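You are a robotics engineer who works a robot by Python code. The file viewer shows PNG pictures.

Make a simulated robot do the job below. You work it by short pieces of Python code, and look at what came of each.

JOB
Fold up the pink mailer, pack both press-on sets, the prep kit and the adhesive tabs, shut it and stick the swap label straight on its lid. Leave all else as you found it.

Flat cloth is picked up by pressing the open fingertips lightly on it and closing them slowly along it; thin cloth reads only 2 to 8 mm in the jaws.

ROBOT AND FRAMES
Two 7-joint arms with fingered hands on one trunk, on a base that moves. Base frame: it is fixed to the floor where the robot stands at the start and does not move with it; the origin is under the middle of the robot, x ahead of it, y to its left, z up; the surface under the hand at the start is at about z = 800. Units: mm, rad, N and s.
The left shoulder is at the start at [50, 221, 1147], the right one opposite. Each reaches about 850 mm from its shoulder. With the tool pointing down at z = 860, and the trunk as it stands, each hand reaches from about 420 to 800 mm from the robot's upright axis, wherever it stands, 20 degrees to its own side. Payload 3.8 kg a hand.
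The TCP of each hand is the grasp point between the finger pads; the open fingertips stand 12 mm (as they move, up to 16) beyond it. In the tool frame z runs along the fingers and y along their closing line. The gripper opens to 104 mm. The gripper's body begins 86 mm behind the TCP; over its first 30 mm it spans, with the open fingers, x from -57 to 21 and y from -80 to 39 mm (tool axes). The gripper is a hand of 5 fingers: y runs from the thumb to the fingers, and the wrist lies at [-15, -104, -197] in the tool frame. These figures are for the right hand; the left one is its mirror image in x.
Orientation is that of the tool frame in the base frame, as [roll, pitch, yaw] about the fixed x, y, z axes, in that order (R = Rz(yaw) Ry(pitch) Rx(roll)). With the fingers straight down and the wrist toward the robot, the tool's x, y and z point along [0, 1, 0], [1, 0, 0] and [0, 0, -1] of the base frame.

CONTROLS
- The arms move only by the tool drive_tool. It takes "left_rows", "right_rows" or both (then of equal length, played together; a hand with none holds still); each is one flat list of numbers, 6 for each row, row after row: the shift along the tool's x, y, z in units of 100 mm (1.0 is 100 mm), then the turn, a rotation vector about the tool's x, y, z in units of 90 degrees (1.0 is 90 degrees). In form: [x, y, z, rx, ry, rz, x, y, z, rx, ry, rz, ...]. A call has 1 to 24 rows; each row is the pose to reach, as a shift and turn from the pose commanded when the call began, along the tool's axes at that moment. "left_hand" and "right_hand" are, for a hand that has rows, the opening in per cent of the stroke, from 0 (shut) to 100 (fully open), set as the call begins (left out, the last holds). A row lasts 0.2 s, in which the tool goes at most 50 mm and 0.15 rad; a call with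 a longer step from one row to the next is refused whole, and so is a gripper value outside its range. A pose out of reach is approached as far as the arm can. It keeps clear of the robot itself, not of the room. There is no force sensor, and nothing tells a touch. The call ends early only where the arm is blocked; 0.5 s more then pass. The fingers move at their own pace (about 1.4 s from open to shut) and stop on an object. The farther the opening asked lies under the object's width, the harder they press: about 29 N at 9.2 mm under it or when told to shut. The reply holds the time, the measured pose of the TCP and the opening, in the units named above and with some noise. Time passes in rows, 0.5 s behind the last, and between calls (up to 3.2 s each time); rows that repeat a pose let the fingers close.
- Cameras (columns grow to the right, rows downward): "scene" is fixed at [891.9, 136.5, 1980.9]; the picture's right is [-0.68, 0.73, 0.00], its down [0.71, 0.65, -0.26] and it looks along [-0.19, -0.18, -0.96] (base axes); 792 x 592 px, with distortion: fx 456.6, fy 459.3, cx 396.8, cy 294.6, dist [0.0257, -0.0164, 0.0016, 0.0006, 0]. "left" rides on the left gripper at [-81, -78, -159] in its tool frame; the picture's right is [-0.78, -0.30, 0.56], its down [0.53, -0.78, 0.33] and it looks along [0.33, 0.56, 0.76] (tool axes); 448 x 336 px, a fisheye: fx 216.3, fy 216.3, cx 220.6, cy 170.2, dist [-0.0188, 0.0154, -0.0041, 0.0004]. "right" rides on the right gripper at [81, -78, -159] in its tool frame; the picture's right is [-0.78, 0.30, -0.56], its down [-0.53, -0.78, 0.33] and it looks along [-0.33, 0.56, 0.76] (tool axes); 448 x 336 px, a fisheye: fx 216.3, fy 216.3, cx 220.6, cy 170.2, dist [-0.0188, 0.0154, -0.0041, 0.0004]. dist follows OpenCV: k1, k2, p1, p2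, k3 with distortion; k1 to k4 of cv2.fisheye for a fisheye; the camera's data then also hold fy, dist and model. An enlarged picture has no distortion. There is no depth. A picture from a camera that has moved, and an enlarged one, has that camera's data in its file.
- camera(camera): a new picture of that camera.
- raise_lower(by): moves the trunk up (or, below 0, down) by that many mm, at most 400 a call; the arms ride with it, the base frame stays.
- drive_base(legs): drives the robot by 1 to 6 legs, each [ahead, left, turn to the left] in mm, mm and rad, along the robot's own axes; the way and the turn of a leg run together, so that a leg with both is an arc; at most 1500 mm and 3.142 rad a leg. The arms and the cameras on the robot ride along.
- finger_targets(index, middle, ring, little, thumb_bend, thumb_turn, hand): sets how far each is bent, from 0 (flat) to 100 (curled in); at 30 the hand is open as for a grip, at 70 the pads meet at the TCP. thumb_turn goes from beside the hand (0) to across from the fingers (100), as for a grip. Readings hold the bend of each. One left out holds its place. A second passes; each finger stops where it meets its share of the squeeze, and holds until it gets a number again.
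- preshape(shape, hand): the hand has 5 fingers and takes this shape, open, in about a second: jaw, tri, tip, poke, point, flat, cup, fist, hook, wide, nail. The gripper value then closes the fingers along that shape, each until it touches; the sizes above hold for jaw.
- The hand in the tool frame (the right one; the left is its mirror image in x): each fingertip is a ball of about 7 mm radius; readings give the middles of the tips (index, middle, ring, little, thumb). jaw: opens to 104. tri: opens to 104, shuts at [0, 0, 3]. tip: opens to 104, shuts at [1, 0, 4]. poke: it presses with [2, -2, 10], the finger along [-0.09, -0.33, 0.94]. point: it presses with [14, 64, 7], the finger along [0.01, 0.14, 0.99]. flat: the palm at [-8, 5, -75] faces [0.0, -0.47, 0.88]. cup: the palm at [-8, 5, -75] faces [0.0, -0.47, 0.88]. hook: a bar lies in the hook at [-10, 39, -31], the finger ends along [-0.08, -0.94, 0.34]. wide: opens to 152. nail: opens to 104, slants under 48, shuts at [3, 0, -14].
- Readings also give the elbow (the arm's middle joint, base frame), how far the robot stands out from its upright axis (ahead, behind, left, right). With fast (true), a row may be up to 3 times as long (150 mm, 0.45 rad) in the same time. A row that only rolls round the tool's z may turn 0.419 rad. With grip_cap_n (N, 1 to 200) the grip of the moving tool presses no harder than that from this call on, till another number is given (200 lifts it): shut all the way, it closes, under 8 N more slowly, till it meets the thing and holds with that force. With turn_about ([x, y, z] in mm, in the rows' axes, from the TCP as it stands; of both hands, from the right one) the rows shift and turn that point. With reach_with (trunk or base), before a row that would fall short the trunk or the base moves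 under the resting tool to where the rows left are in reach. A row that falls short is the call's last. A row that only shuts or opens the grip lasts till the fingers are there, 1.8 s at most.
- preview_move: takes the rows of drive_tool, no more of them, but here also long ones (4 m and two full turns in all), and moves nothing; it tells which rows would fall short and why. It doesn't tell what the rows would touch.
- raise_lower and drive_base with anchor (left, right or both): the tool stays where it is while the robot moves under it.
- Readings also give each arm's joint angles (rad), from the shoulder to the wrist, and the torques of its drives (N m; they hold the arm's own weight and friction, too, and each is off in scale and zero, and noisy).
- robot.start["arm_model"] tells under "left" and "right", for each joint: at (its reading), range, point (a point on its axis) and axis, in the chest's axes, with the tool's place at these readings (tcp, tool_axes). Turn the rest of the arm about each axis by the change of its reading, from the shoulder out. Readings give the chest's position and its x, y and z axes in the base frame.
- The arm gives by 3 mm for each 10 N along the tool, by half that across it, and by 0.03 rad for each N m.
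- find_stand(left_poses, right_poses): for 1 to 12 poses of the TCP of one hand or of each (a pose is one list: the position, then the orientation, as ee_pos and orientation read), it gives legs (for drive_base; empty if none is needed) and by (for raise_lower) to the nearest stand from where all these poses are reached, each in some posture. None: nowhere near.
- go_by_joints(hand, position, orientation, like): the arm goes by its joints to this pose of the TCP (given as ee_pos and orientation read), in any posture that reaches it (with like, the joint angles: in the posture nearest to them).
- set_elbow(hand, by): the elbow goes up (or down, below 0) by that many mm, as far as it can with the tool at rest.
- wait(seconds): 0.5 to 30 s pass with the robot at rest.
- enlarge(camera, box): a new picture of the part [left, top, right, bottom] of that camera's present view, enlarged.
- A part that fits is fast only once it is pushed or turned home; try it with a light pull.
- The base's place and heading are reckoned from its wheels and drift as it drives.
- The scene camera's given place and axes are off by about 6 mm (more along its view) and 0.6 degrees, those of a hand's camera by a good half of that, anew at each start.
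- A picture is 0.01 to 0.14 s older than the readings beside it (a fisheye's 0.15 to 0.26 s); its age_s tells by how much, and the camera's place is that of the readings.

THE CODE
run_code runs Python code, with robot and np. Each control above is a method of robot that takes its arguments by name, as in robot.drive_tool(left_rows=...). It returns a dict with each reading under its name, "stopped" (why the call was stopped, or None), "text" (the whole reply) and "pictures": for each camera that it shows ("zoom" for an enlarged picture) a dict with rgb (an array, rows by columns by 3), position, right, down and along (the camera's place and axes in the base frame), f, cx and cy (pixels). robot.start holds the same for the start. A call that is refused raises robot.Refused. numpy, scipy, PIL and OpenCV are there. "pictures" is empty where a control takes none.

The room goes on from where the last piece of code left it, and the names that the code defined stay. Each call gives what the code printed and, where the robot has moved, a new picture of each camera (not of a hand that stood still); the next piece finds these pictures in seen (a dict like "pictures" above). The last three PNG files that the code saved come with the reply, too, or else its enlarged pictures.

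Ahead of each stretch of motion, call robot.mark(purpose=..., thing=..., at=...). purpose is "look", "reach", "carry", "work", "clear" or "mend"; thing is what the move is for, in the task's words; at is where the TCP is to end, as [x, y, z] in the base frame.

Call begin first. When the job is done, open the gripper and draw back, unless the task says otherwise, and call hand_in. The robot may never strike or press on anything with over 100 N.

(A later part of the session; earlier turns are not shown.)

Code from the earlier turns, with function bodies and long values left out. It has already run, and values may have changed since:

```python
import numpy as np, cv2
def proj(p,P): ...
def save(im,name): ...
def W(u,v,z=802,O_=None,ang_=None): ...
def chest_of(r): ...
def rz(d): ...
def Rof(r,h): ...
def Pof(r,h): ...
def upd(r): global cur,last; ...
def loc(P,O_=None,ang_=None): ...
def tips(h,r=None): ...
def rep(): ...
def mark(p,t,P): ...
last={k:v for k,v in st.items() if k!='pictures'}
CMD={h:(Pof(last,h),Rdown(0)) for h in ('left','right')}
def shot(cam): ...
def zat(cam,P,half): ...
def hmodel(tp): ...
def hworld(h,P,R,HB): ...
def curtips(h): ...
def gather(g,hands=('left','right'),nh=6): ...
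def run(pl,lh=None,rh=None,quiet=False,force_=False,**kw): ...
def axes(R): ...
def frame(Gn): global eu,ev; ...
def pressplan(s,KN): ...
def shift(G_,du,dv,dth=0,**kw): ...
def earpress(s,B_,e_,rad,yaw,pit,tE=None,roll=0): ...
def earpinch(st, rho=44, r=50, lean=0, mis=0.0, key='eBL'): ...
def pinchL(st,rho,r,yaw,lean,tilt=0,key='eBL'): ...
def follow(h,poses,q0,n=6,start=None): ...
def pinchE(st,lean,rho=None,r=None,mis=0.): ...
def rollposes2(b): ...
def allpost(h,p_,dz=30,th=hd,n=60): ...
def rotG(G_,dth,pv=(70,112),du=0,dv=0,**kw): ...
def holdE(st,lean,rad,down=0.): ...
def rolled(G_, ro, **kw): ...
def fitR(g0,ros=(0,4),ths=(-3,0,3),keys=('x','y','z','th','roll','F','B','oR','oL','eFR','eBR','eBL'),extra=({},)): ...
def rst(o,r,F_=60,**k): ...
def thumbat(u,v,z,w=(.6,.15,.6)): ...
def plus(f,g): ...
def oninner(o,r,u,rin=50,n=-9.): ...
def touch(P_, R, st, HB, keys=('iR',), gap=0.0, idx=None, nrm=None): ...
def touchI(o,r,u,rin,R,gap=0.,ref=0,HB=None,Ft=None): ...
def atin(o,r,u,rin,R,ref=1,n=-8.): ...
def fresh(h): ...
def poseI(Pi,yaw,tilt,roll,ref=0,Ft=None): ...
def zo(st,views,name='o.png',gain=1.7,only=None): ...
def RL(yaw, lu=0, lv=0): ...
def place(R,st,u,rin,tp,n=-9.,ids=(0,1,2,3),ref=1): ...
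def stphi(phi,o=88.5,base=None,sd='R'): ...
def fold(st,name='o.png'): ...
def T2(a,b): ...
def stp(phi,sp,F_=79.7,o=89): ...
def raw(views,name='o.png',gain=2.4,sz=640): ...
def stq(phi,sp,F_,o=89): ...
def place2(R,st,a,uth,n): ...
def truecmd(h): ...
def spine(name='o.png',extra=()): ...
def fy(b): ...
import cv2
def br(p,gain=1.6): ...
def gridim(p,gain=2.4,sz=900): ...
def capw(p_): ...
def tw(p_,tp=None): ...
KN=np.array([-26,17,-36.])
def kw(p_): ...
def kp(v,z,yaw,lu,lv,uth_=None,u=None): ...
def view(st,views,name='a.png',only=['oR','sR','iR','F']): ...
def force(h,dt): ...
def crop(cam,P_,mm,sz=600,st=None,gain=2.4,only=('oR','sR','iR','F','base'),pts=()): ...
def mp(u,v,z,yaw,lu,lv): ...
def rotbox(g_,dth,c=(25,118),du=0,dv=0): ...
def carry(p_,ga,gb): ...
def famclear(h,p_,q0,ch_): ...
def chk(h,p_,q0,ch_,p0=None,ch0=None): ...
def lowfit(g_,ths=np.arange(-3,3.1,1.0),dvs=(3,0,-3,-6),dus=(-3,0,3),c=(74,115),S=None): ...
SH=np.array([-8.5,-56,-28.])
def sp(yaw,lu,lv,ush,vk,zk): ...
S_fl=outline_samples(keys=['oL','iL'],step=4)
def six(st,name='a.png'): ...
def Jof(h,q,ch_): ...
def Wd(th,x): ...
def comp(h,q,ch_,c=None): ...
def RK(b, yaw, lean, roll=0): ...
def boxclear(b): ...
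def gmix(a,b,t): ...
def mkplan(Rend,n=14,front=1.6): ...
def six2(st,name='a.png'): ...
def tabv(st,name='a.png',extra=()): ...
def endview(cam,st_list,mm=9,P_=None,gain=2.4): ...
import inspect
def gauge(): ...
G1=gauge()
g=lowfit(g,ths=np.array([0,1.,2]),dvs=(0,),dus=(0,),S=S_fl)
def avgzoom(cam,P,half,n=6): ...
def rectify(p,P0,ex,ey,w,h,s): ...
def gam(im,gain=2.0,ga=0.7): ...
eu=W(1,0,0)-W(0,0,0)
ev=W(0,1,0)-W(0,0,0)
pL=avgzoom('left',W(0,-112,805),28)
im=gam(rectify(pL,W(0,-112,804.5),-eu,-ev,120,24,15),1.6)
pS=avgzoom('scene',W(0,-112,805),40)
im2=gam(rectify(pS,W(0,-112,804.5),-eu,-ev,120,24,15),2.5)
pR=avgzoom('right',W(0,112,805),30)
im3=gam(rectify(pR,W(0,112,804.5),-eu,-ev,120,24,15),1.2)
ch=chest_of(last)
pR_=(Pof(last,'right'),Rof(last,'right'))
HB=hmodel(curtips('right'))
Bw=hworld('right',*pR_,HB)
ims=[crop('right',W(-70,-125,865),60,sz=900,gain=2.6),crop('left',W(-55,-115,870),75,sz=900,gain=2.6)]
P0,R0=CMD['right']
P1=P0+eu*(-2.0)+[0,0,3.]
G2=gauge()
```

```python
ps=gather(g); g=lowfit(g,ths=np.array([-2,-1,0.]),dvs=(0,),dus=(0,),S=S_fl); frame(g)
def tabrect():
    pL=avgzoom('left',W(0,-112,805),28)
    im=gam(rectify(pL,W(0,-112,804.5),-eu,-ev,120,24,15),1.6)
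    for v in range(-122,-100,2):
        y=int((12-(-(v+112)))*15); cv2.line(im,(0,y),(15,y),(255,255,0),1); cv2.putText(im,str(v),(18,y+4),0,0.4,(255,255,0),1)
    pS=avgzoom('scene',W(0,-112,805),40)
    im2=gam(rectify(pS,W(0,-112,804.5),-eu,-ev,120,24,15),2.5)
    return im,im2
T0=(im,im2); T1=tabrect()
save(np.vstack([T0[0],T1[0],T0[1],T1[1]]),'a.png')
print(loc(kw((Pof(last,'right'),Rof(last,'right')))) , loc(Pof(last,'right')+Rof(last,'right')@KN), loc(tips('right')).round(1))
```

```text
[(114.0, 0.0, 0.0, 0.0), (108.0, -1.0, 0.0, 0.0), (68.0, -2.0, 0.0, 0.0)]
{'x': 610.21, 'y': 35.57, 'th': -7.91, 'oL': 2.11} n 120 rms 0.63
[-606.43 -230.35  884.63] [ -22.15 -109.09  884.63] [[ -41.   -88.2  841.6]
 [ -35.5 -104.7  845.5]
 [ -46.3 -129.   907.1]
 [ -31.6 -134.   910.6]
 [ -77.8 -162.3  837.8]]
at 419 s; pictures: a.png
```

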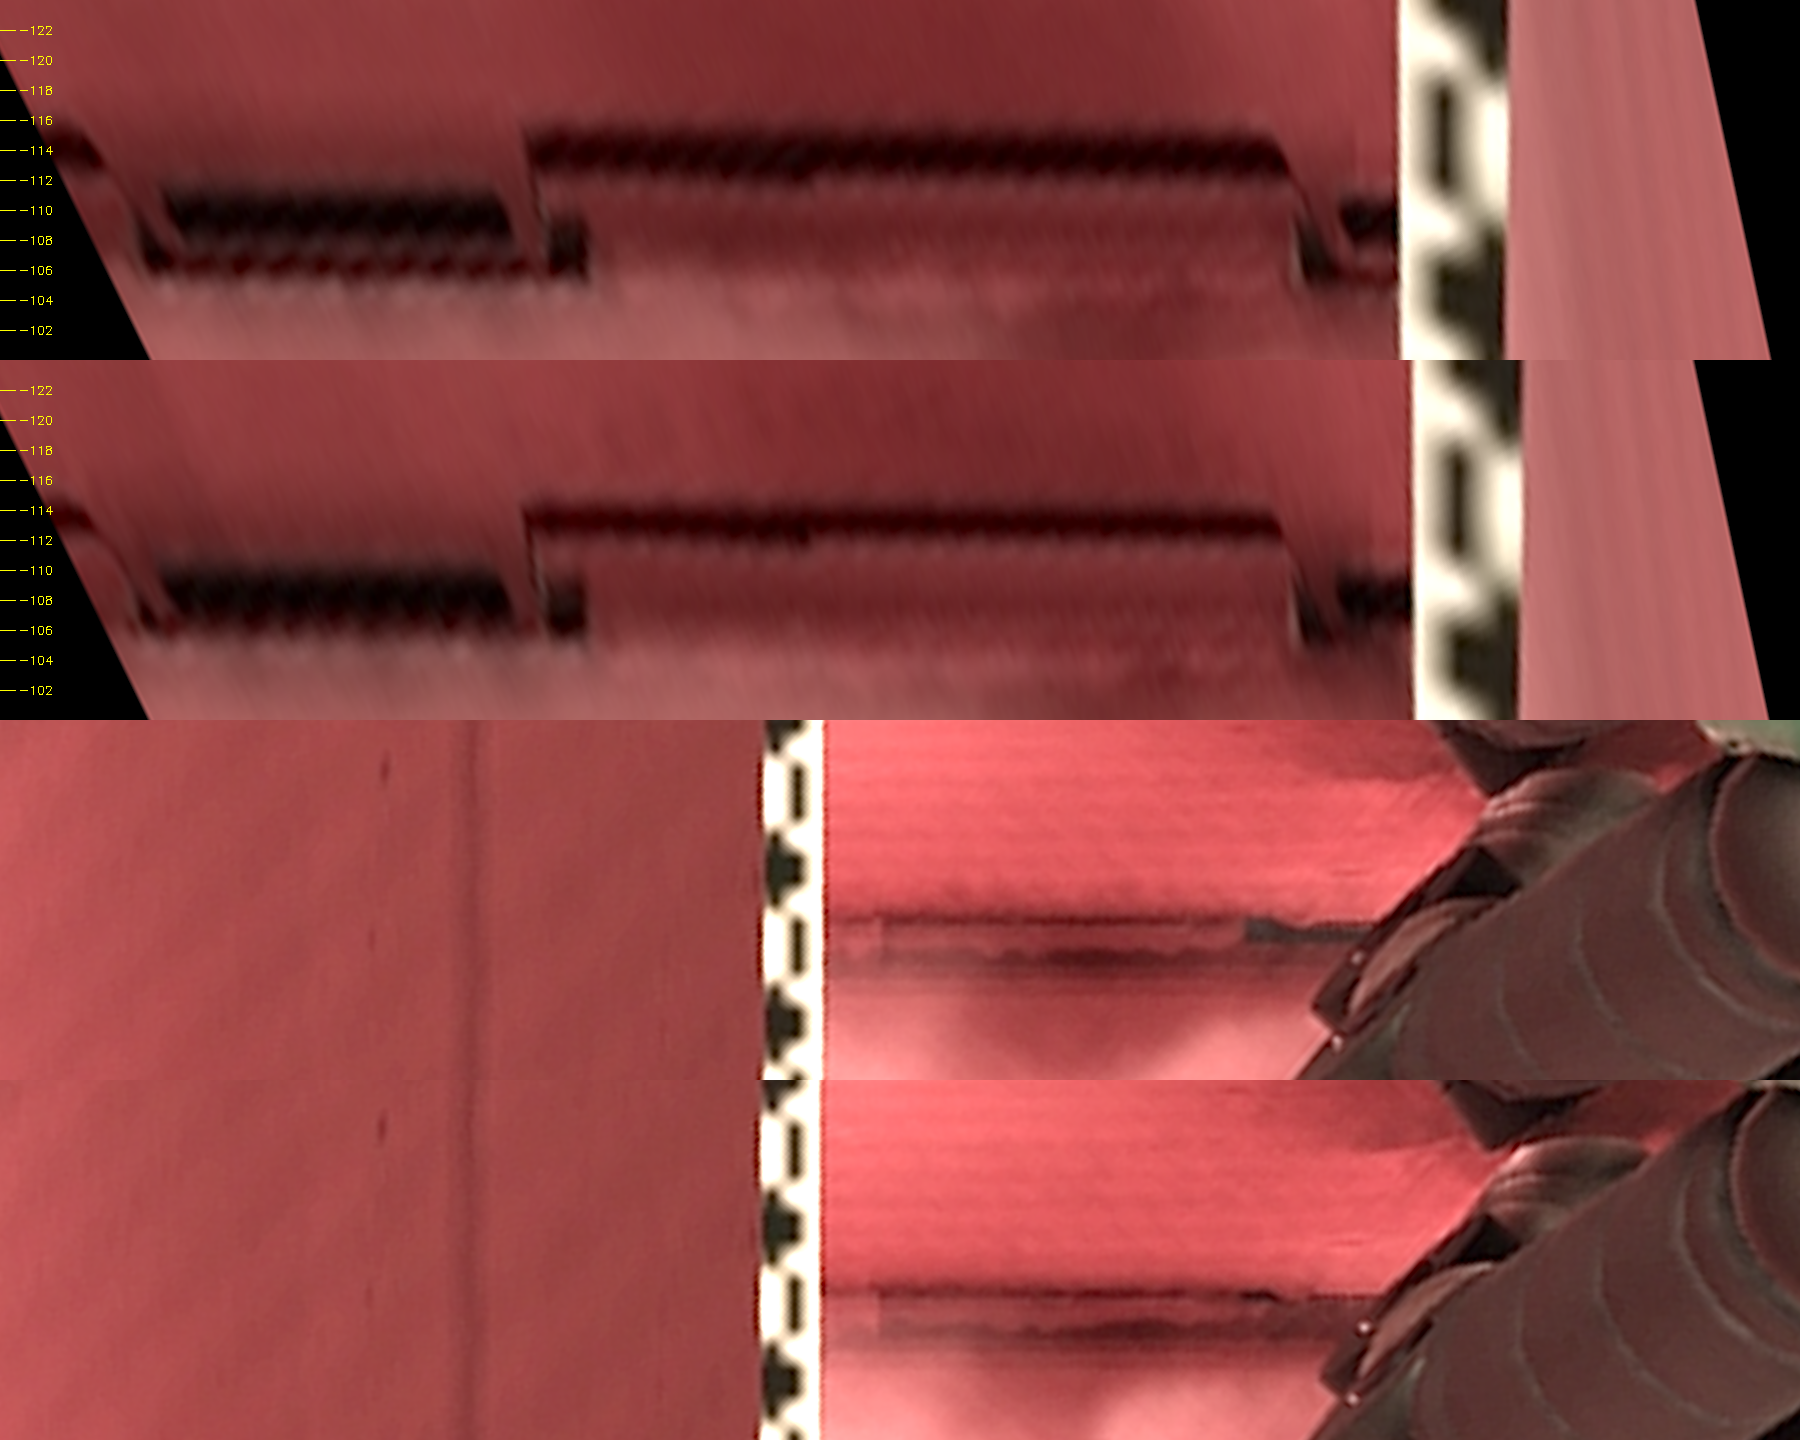

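```python
TH=[(17,100,np.array(last['right_fingertips'][4]))]
r=upd(robot.finger_targets(thumb_turn=72,hand='right')); rep()
print(last['right_bend'],last['right_fingertips'],loc(tips('right')).round(1))
TH.append((last['right_bend'][4],last['right_bend'][5],np.array(last['right_fingertips'][4])))
ims=[cv2.resize(br(shot('right')),(1000,750)),cv2.resize(crop('left',W(-95,-115,875),55,sz=750,gain=2.6),(750,750))]
save(np.hstack(ims),'a.png')
```

```text
L loc [ 16.3 120.3 830.6] dev [ 0.5 -0.7 12.6] drot [-0.4 -0.9  0.2] open 0.0 q [ 0.69  0.97 -0.83  1.07  2.08 -0.97 -2.28] elb [ 300.  365. 1111.]
R loc [ -45.5 -100.8  844. ] dev [ 6.8  0.5 19.3] drot [-0.2 -2.1  0.3] open 70.1 q [ 1.52  0.02 -2.2   1.13 -1.91  0.16 -2.65] elb [ 223. -304. 1201.]
  sign clr 50 chest [-18.2, 5.2, 1246.6] t 419.9 stopped None
[66.0, 72.0, 100.0, 99.0, 23.0, 87.0] [[5.6, 11.7, 4.2], [-10.0, 4.1, 0.1], [-24.0, -9.3, -64.1], [-38.4, -2.5, -65.1], [15.8, -71.6, -4.2]] [[ -41.   -88.1  841.6]
 [ -35.5 -104.6  845.5]
 [ -46.3 -128.9  907.1]
 [ -31.6 -133.9  910.6]
 [-105.1 -142.4  833.5]]
at 420 s; pictures: scene, a.png
```

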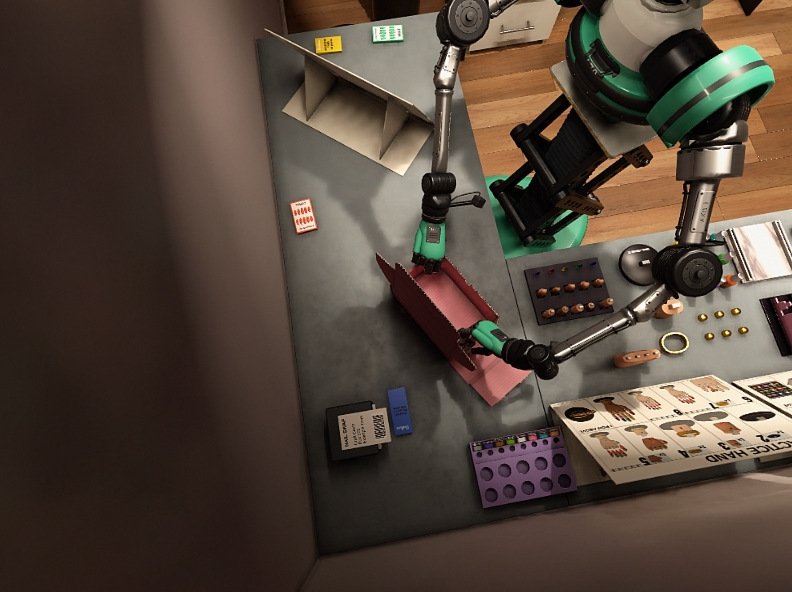

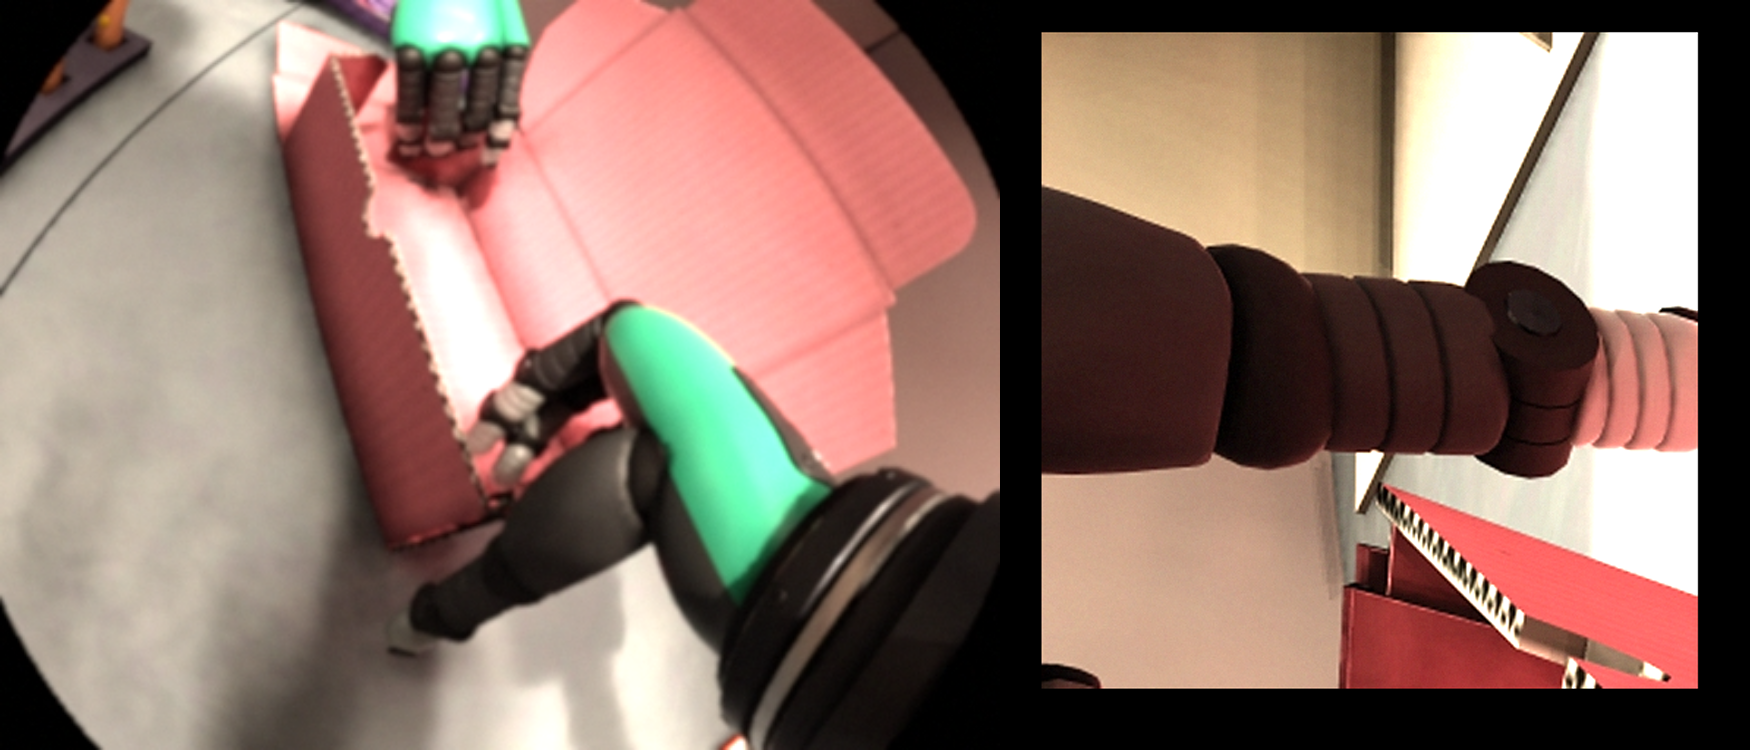

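```python
r=upd(robot.camera(camera='right')); print(r['text'][:900])
```

```text
taken
at 420 s; pictures: none, as the robot has not moved
```

```python
p=shot('right'); im=cv2.resize(br(p),(1344,1008))
for t in tips('right'):
    uv=(proj(p,t)[0]+.5)*3; cv2.circle(im,tuple(uv.round().astype(int).tolist()),5,(0,0,255),-1)
save(im,'a.png')
```

```text
at 420 s; pictures: a.png
```

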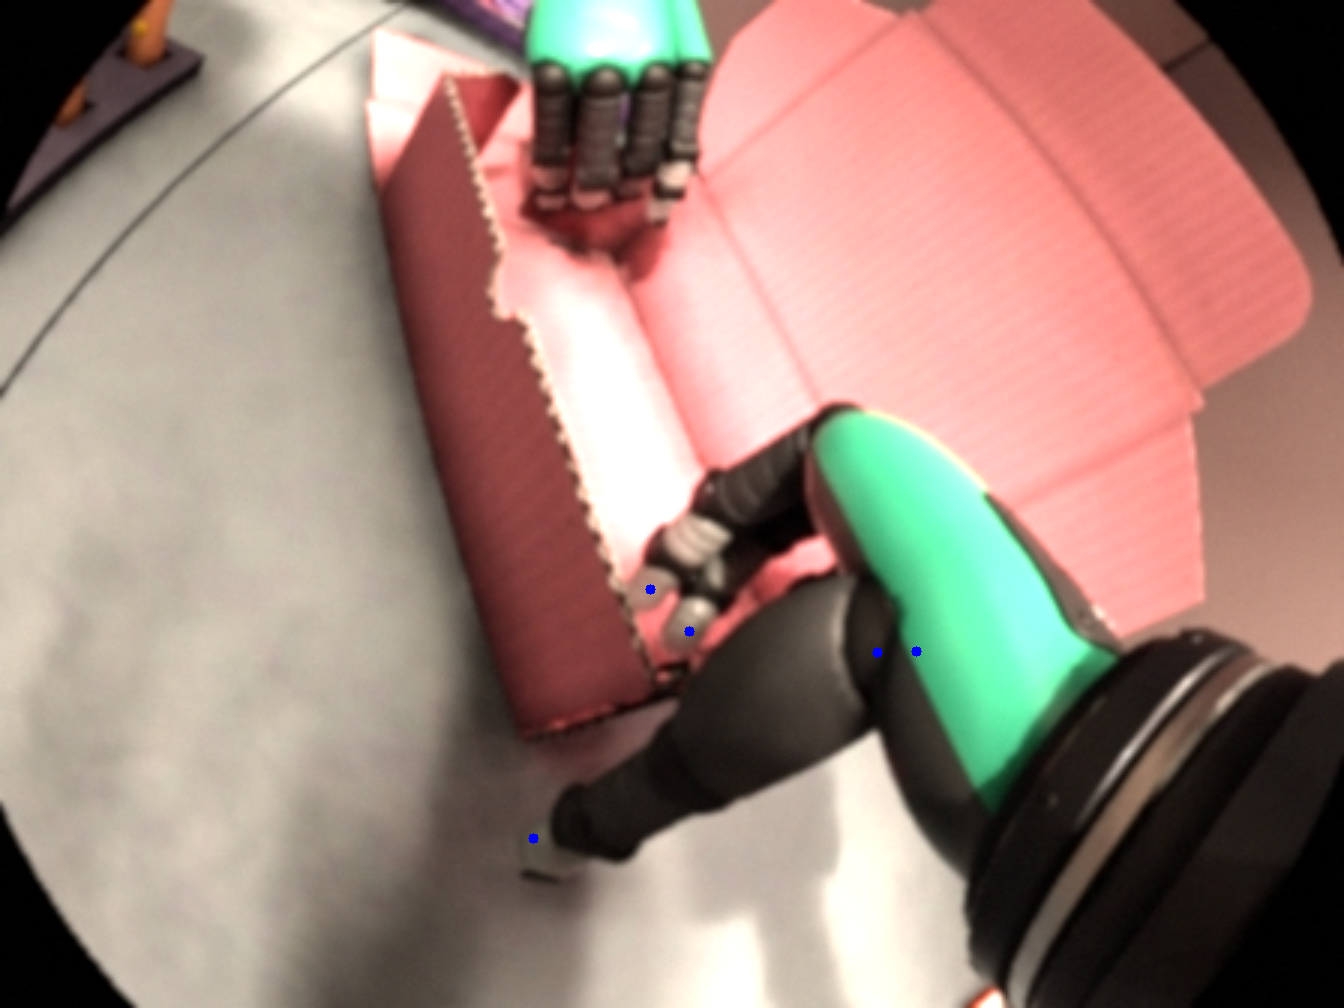

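```python
r=upd(robot.finger_targets(thumb_turn=55,thumb_bend=25,hand='right')); print(r['text'][:300]); rep()
print(last['right_bend'],last['right_fingertips'],loc(tips('right')).round(1))
TH.append((last['right_bend'][4],last['right_bend'][5],np.array(last['right_fingertips'][4])))
def rview():
    p=shot('right'); im=cv2.resize(br(p),(1000,750))
    for t in tips('right'):
        uv=(proj(p,t)[0]+.5)*1000/448; cv2.circle(im,tuple(uv.round().astype(int).tolist()),4,(0,0,255),-1)
    return im
ims=[rview(),cv2.resize(crop('left',W(-95,-115,875),55,sz=750,gain=2.6),(750,750))]
save(np.hstack(ims),'a.png')
```

```text
clock: 421.2
left_ee_pos: [642.9, 152.5, 830.6]
left_orientation: [-3.139, -0.588, -0.436]
left_opening: 0.0
left_shape: wide
left_bend: [71.0, 71.0, 72.0, 51.0, 67.0, 100.0]
left_fingertips: [[-5.6, 3.2, 4.1], [11.1, 1.1, 3.7], [28.0, -0.3, 0.4], [43.6, 33.5, -10.7], [3.7, -10.5, 1.9]]
left_joint a
L loc [ 16.3 120.3 830.6] dev [ 0.5 -0.7 12.6] drot [-0.4 -0.9  0.2] open 0.0 q [ 0.69  0.97 -0.83  1.07  2.08 -0.97 -2.28] elb [ 300.  365. 1111.]
R loc [ -45.5 -100.8  844. ] dev [ 6.8  0.5 19.3] drot [-0.2 -2.1  0.3] open 75.8 q [ 1.52  0.02 -2.19  1.13 -1.92  0.16 -2.64] elb [ 223. -304. 1201.]
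  sign clr 50 chest [-18.3, 5.2, 1246.6] t 421.2 stopped None
[66.0, 72.0, 100.0, 99.0, 30.0, 62.0] [[5.6, 11.7, 4.2], [-10.0, 4.1, 0.1], [-24.0, -9.3, -64.1], [-38.4, -2.5, -65.1], [55.1, -64.7, -11.2]] [[ -41.   -88.1  841.6]
 [ -35.5 -104.6  845.5]
 [ -46.3 -128.9  907.1]
 [ -31.6 -133.9  910.6]
 [-130.4 -111.1  838.2]]
at 421 s; pictures: scene, right, a.png
```

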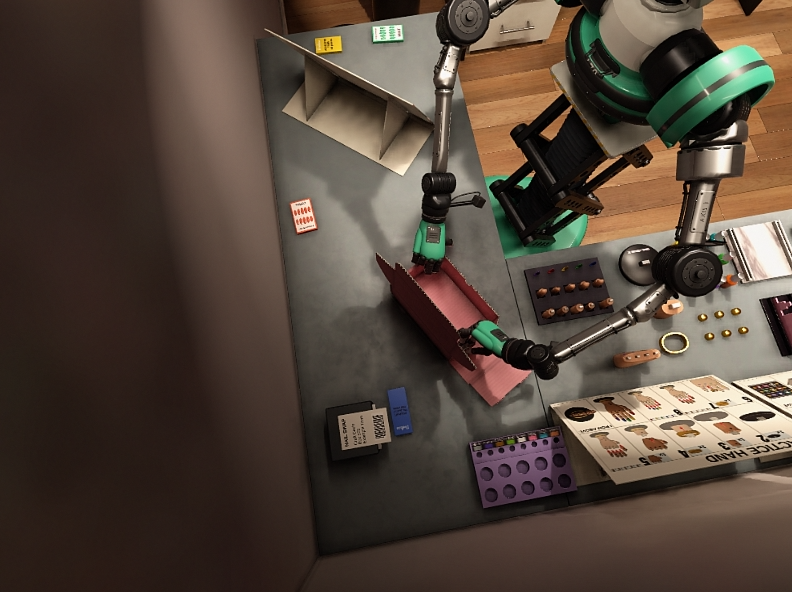

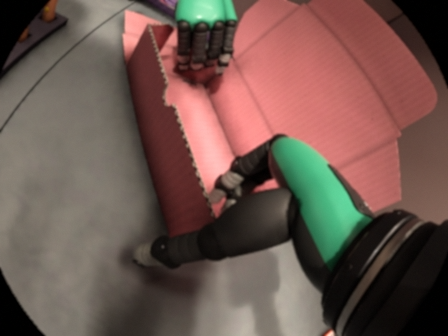

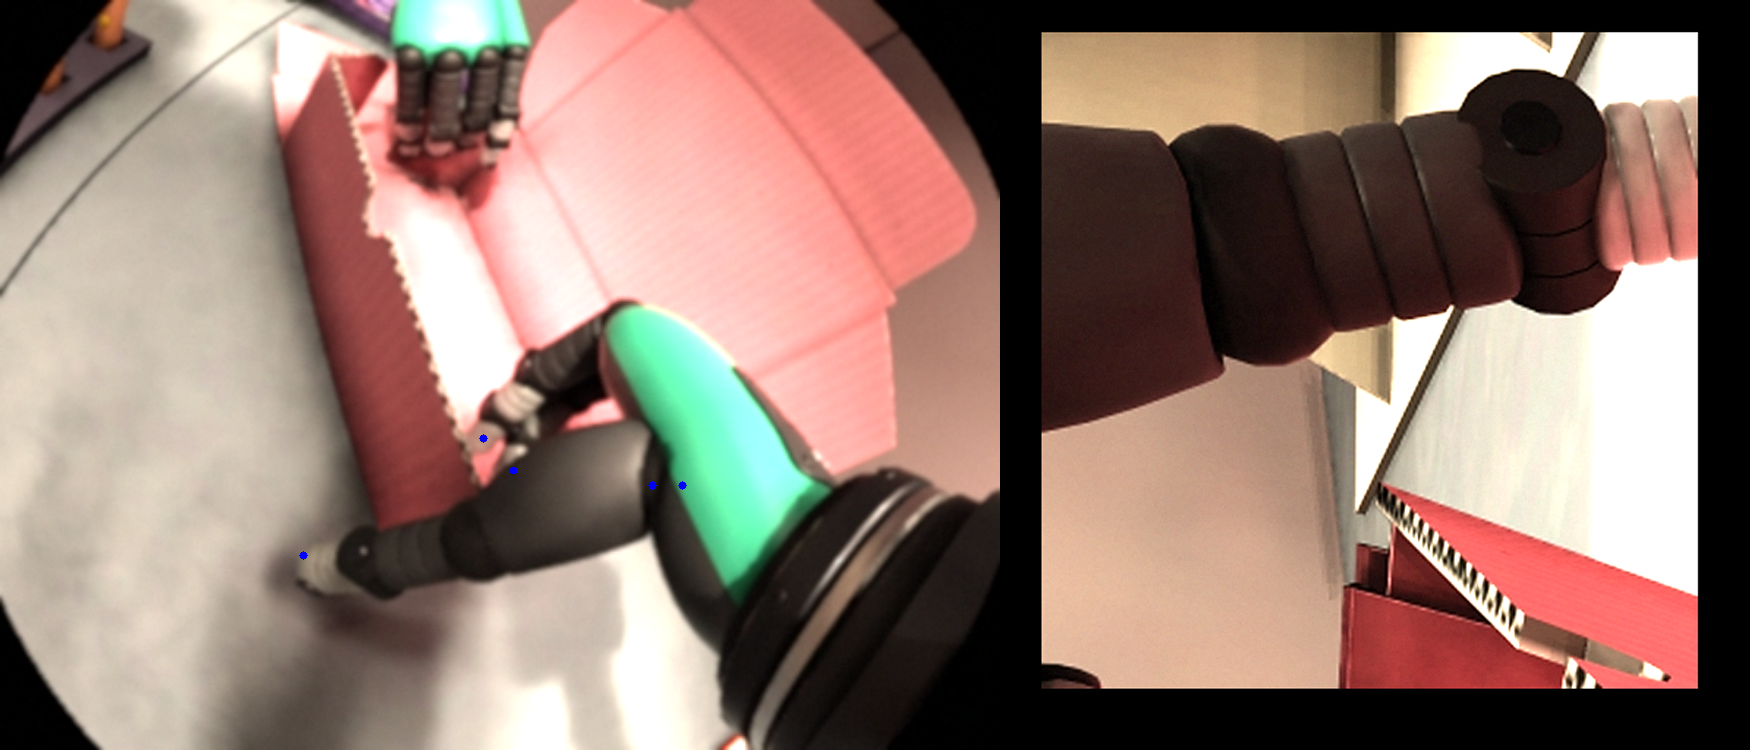

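```python
mark('work','front wall of the pink mailer',Pof(last,'right'))
r=upd(robot.finger_targets(thumb_turn=62,thumb_bend=68,hand='right')); rep()
print(last['right_bend'],last['right_fingertips'],loc(tips('right')).round(1))
ims=[rview(),cv2.resize(crop('left',W(-85,-115,870),45,sz=750,gain=2.6),(750,750))]
save(np.hstack(ims),'a.png')
T2_=tabrect(); save(np.vstack([T1[0],T2_[0],T1[1],T2_[1]]),'b.png')
```

```text
L loc [ 16.3 120.3 830.6] dev [ 0.5 -0.7 12.6] drot [-0.4 -0.9  0.2] open 0.0 q [ 0.69  0.97 -0.83  1.07  2.08 -0.97 -2.28] elb [ 300.  365. 1111.]
R loc [ -45.5 -100.8  844. ] dev [ 6.8  0.5 19.3] drot [-0.2 -2.1  0.3] open 33.8 q [ 1.52  0.02 -2.19  1.13 -1.92  0.16 -2.64] elb [ 223. -304. 1201.]
  sign clr 50 chest [-18.3, 5.2, 1246.6] t 422.3 stopped None
[66.0, 72.0, 100.0, 99.0, 68.0, 67.0] [[5.6, 11.7, 4.2], [-10.0, 4.1, 0.1], [-24.0, -9.3, -64.1], [-38.4, -2.5, -65.1], [47.3, -12.5, -4.8]] [[ -41.   -88.1  841.6]
 [ -35.5 -104.6  845.5]
 [ -46.3 -128.9  907.1]
 [ -31.6 -133.9  910.6]
 [ -89.   -78.   842.3]]
at 422 s; pictures: scene, right, a.png, b.png
```

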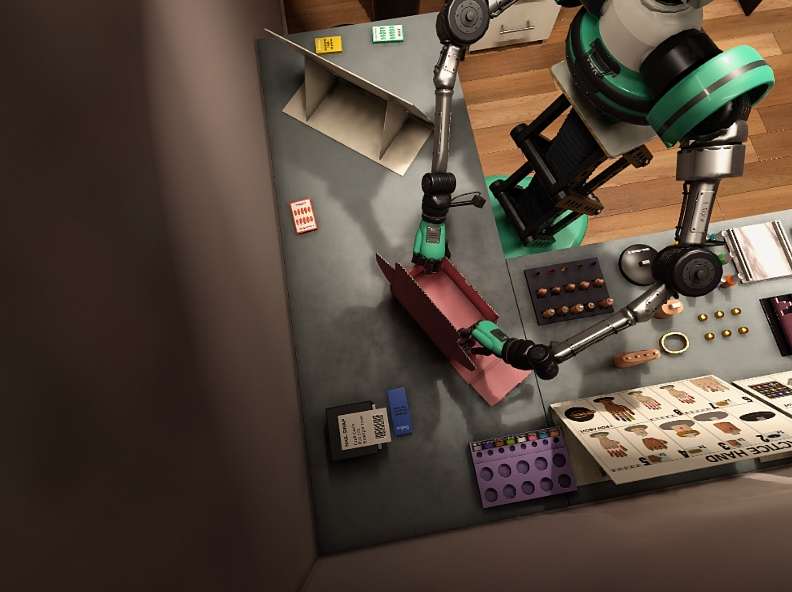

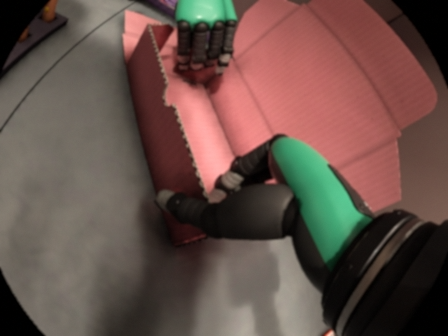

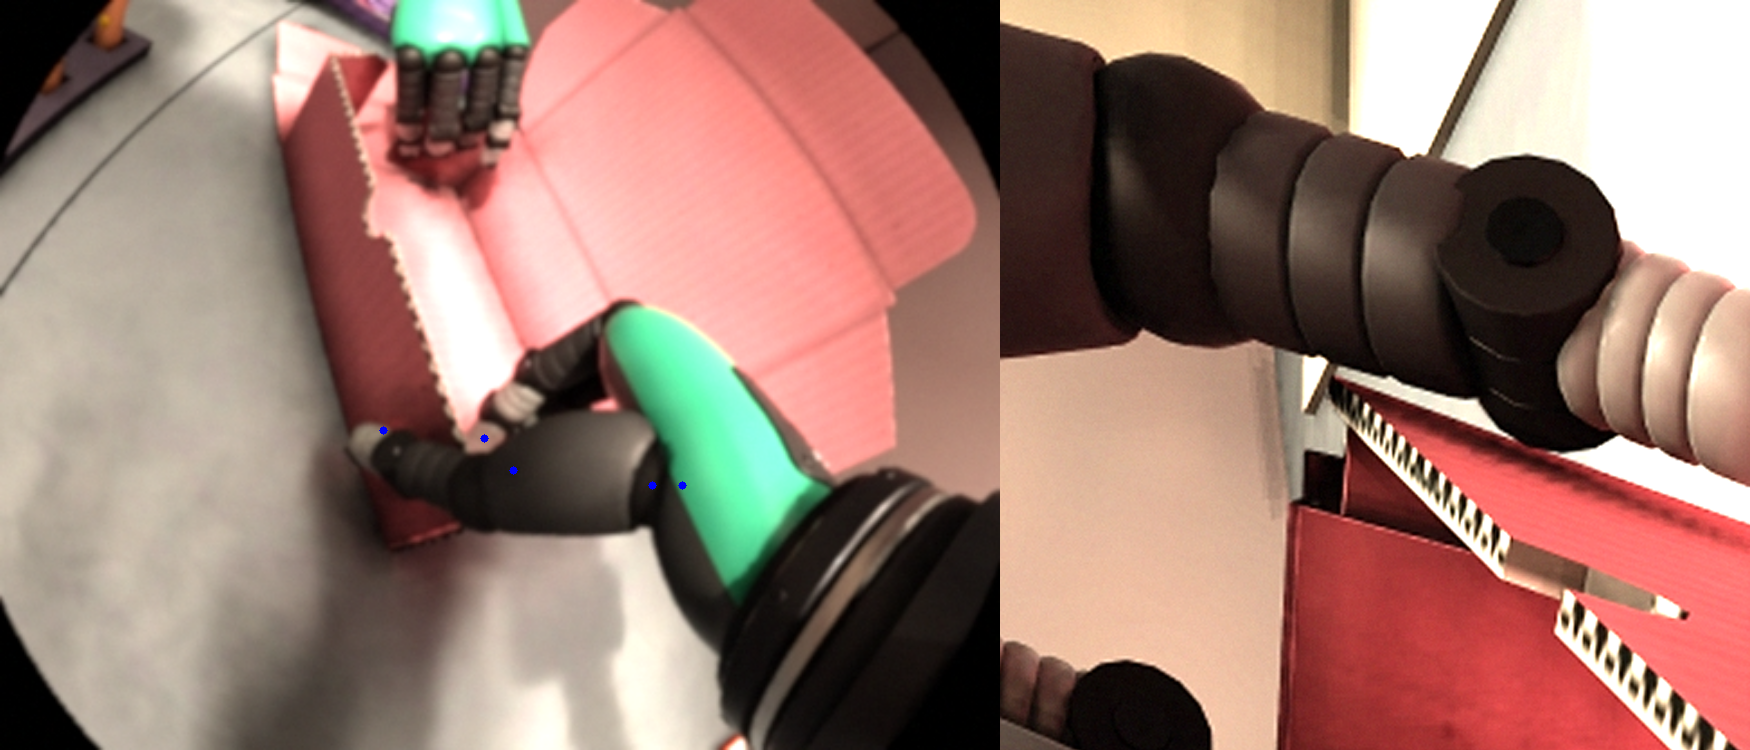

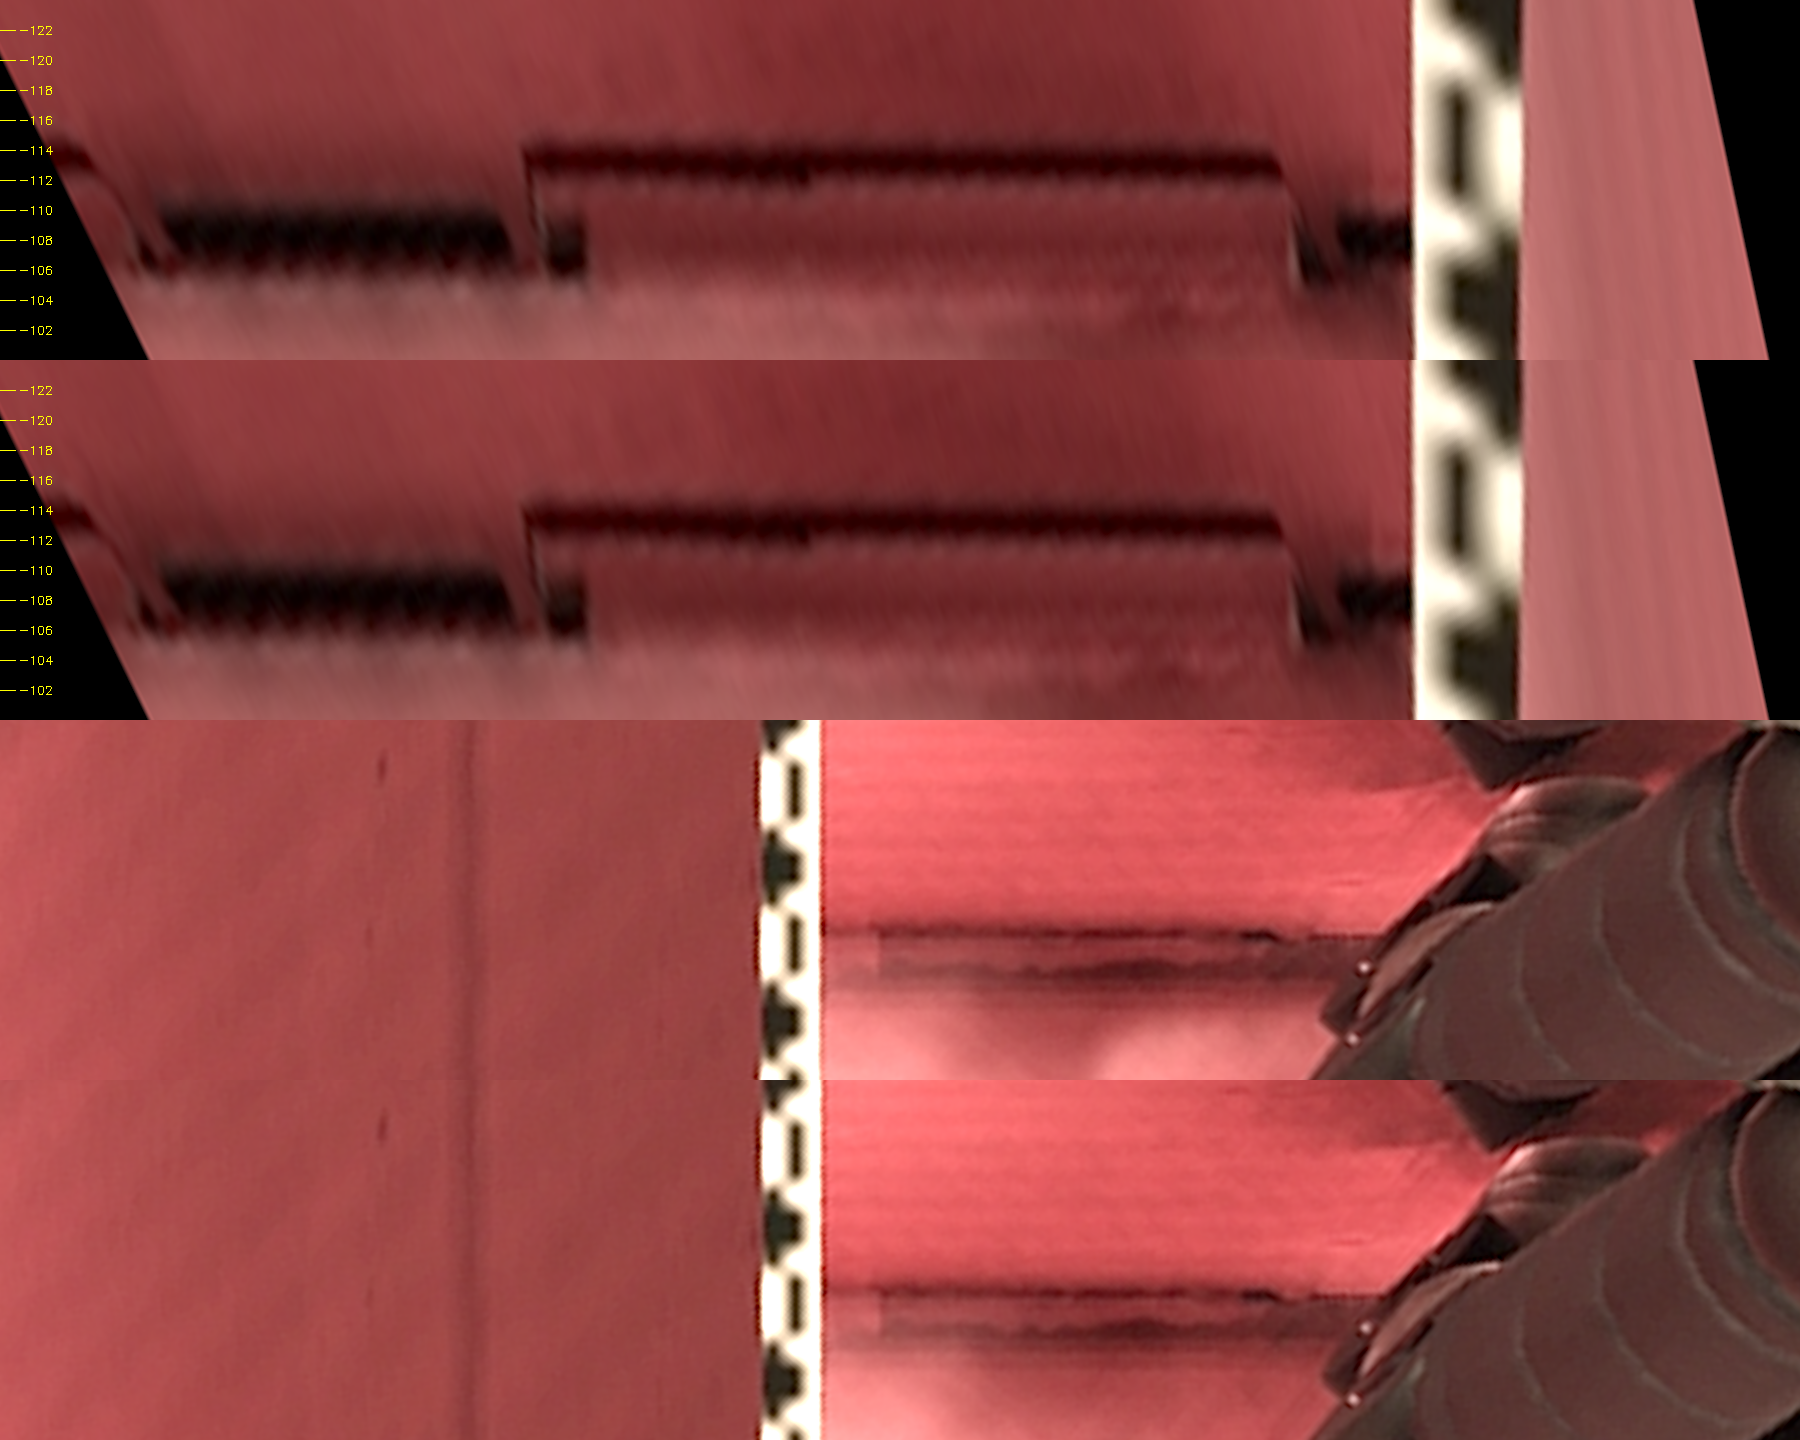

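```python
r=upd(robot.finger_targets(thumb_turn=76,thumb_bend=82,hand='right')); rep()
print(last['right_bend'],last['right_fingertips'],loc(tips('right')).round(1))
ims=[rview(),cv2.resize(crop('left',W(-85,-115,870),45,sz=750,gain=2.6),(750,750))]
save(np.hstack(ims),'a.png')
T3_=tabrect(); save(np.vstack([T2_[0],T3_[0],T2_[1],T3_[1]]),'b.png')
```

```text
L loc [ 14.4 120.7 830.4] dev [-1.3 -0.3 12.4] drot [-0.5 -1.   0.2] open 0.0 q [ 0.69  0.96 -0.83  1.06  2.07 -0.98 -2.28] elb [ 300.  366. 1110.]
R loc [-56.3 -95.7 841.5] dev [-4.   5.5 16.8] drot [-0.8 -1.3  1.7] open 12.8 q [ 1.54  0.01 -2.22  1.15 -1.87  0.15 -2.67] elb [ 222. -298. 1202.]
  sign clr 55 chest [-20.7, 6.7, 1245.7] t 423.5 stopped None
[66.0, 72.0, 100.0, 99.0, 70.0, 86.0] [[5.6, 11.7, 4.2], [-10.3, 2.6, 1.7], [-24.6, -6.8, -64.8], [-38.4, -2.5, -65.1], [29.1, -1.3, -4.3]] [[ -52.2  -83.   838.9]
 [ -46.6 -100.5  841.1]
 [ -53.7 -121.7  906.1]
 [ -40.7 -127.6  908.3]
 [ -79.5  -77.7  843. ]]
at 423 s; pictures: scene, right, a.png, b.png
```

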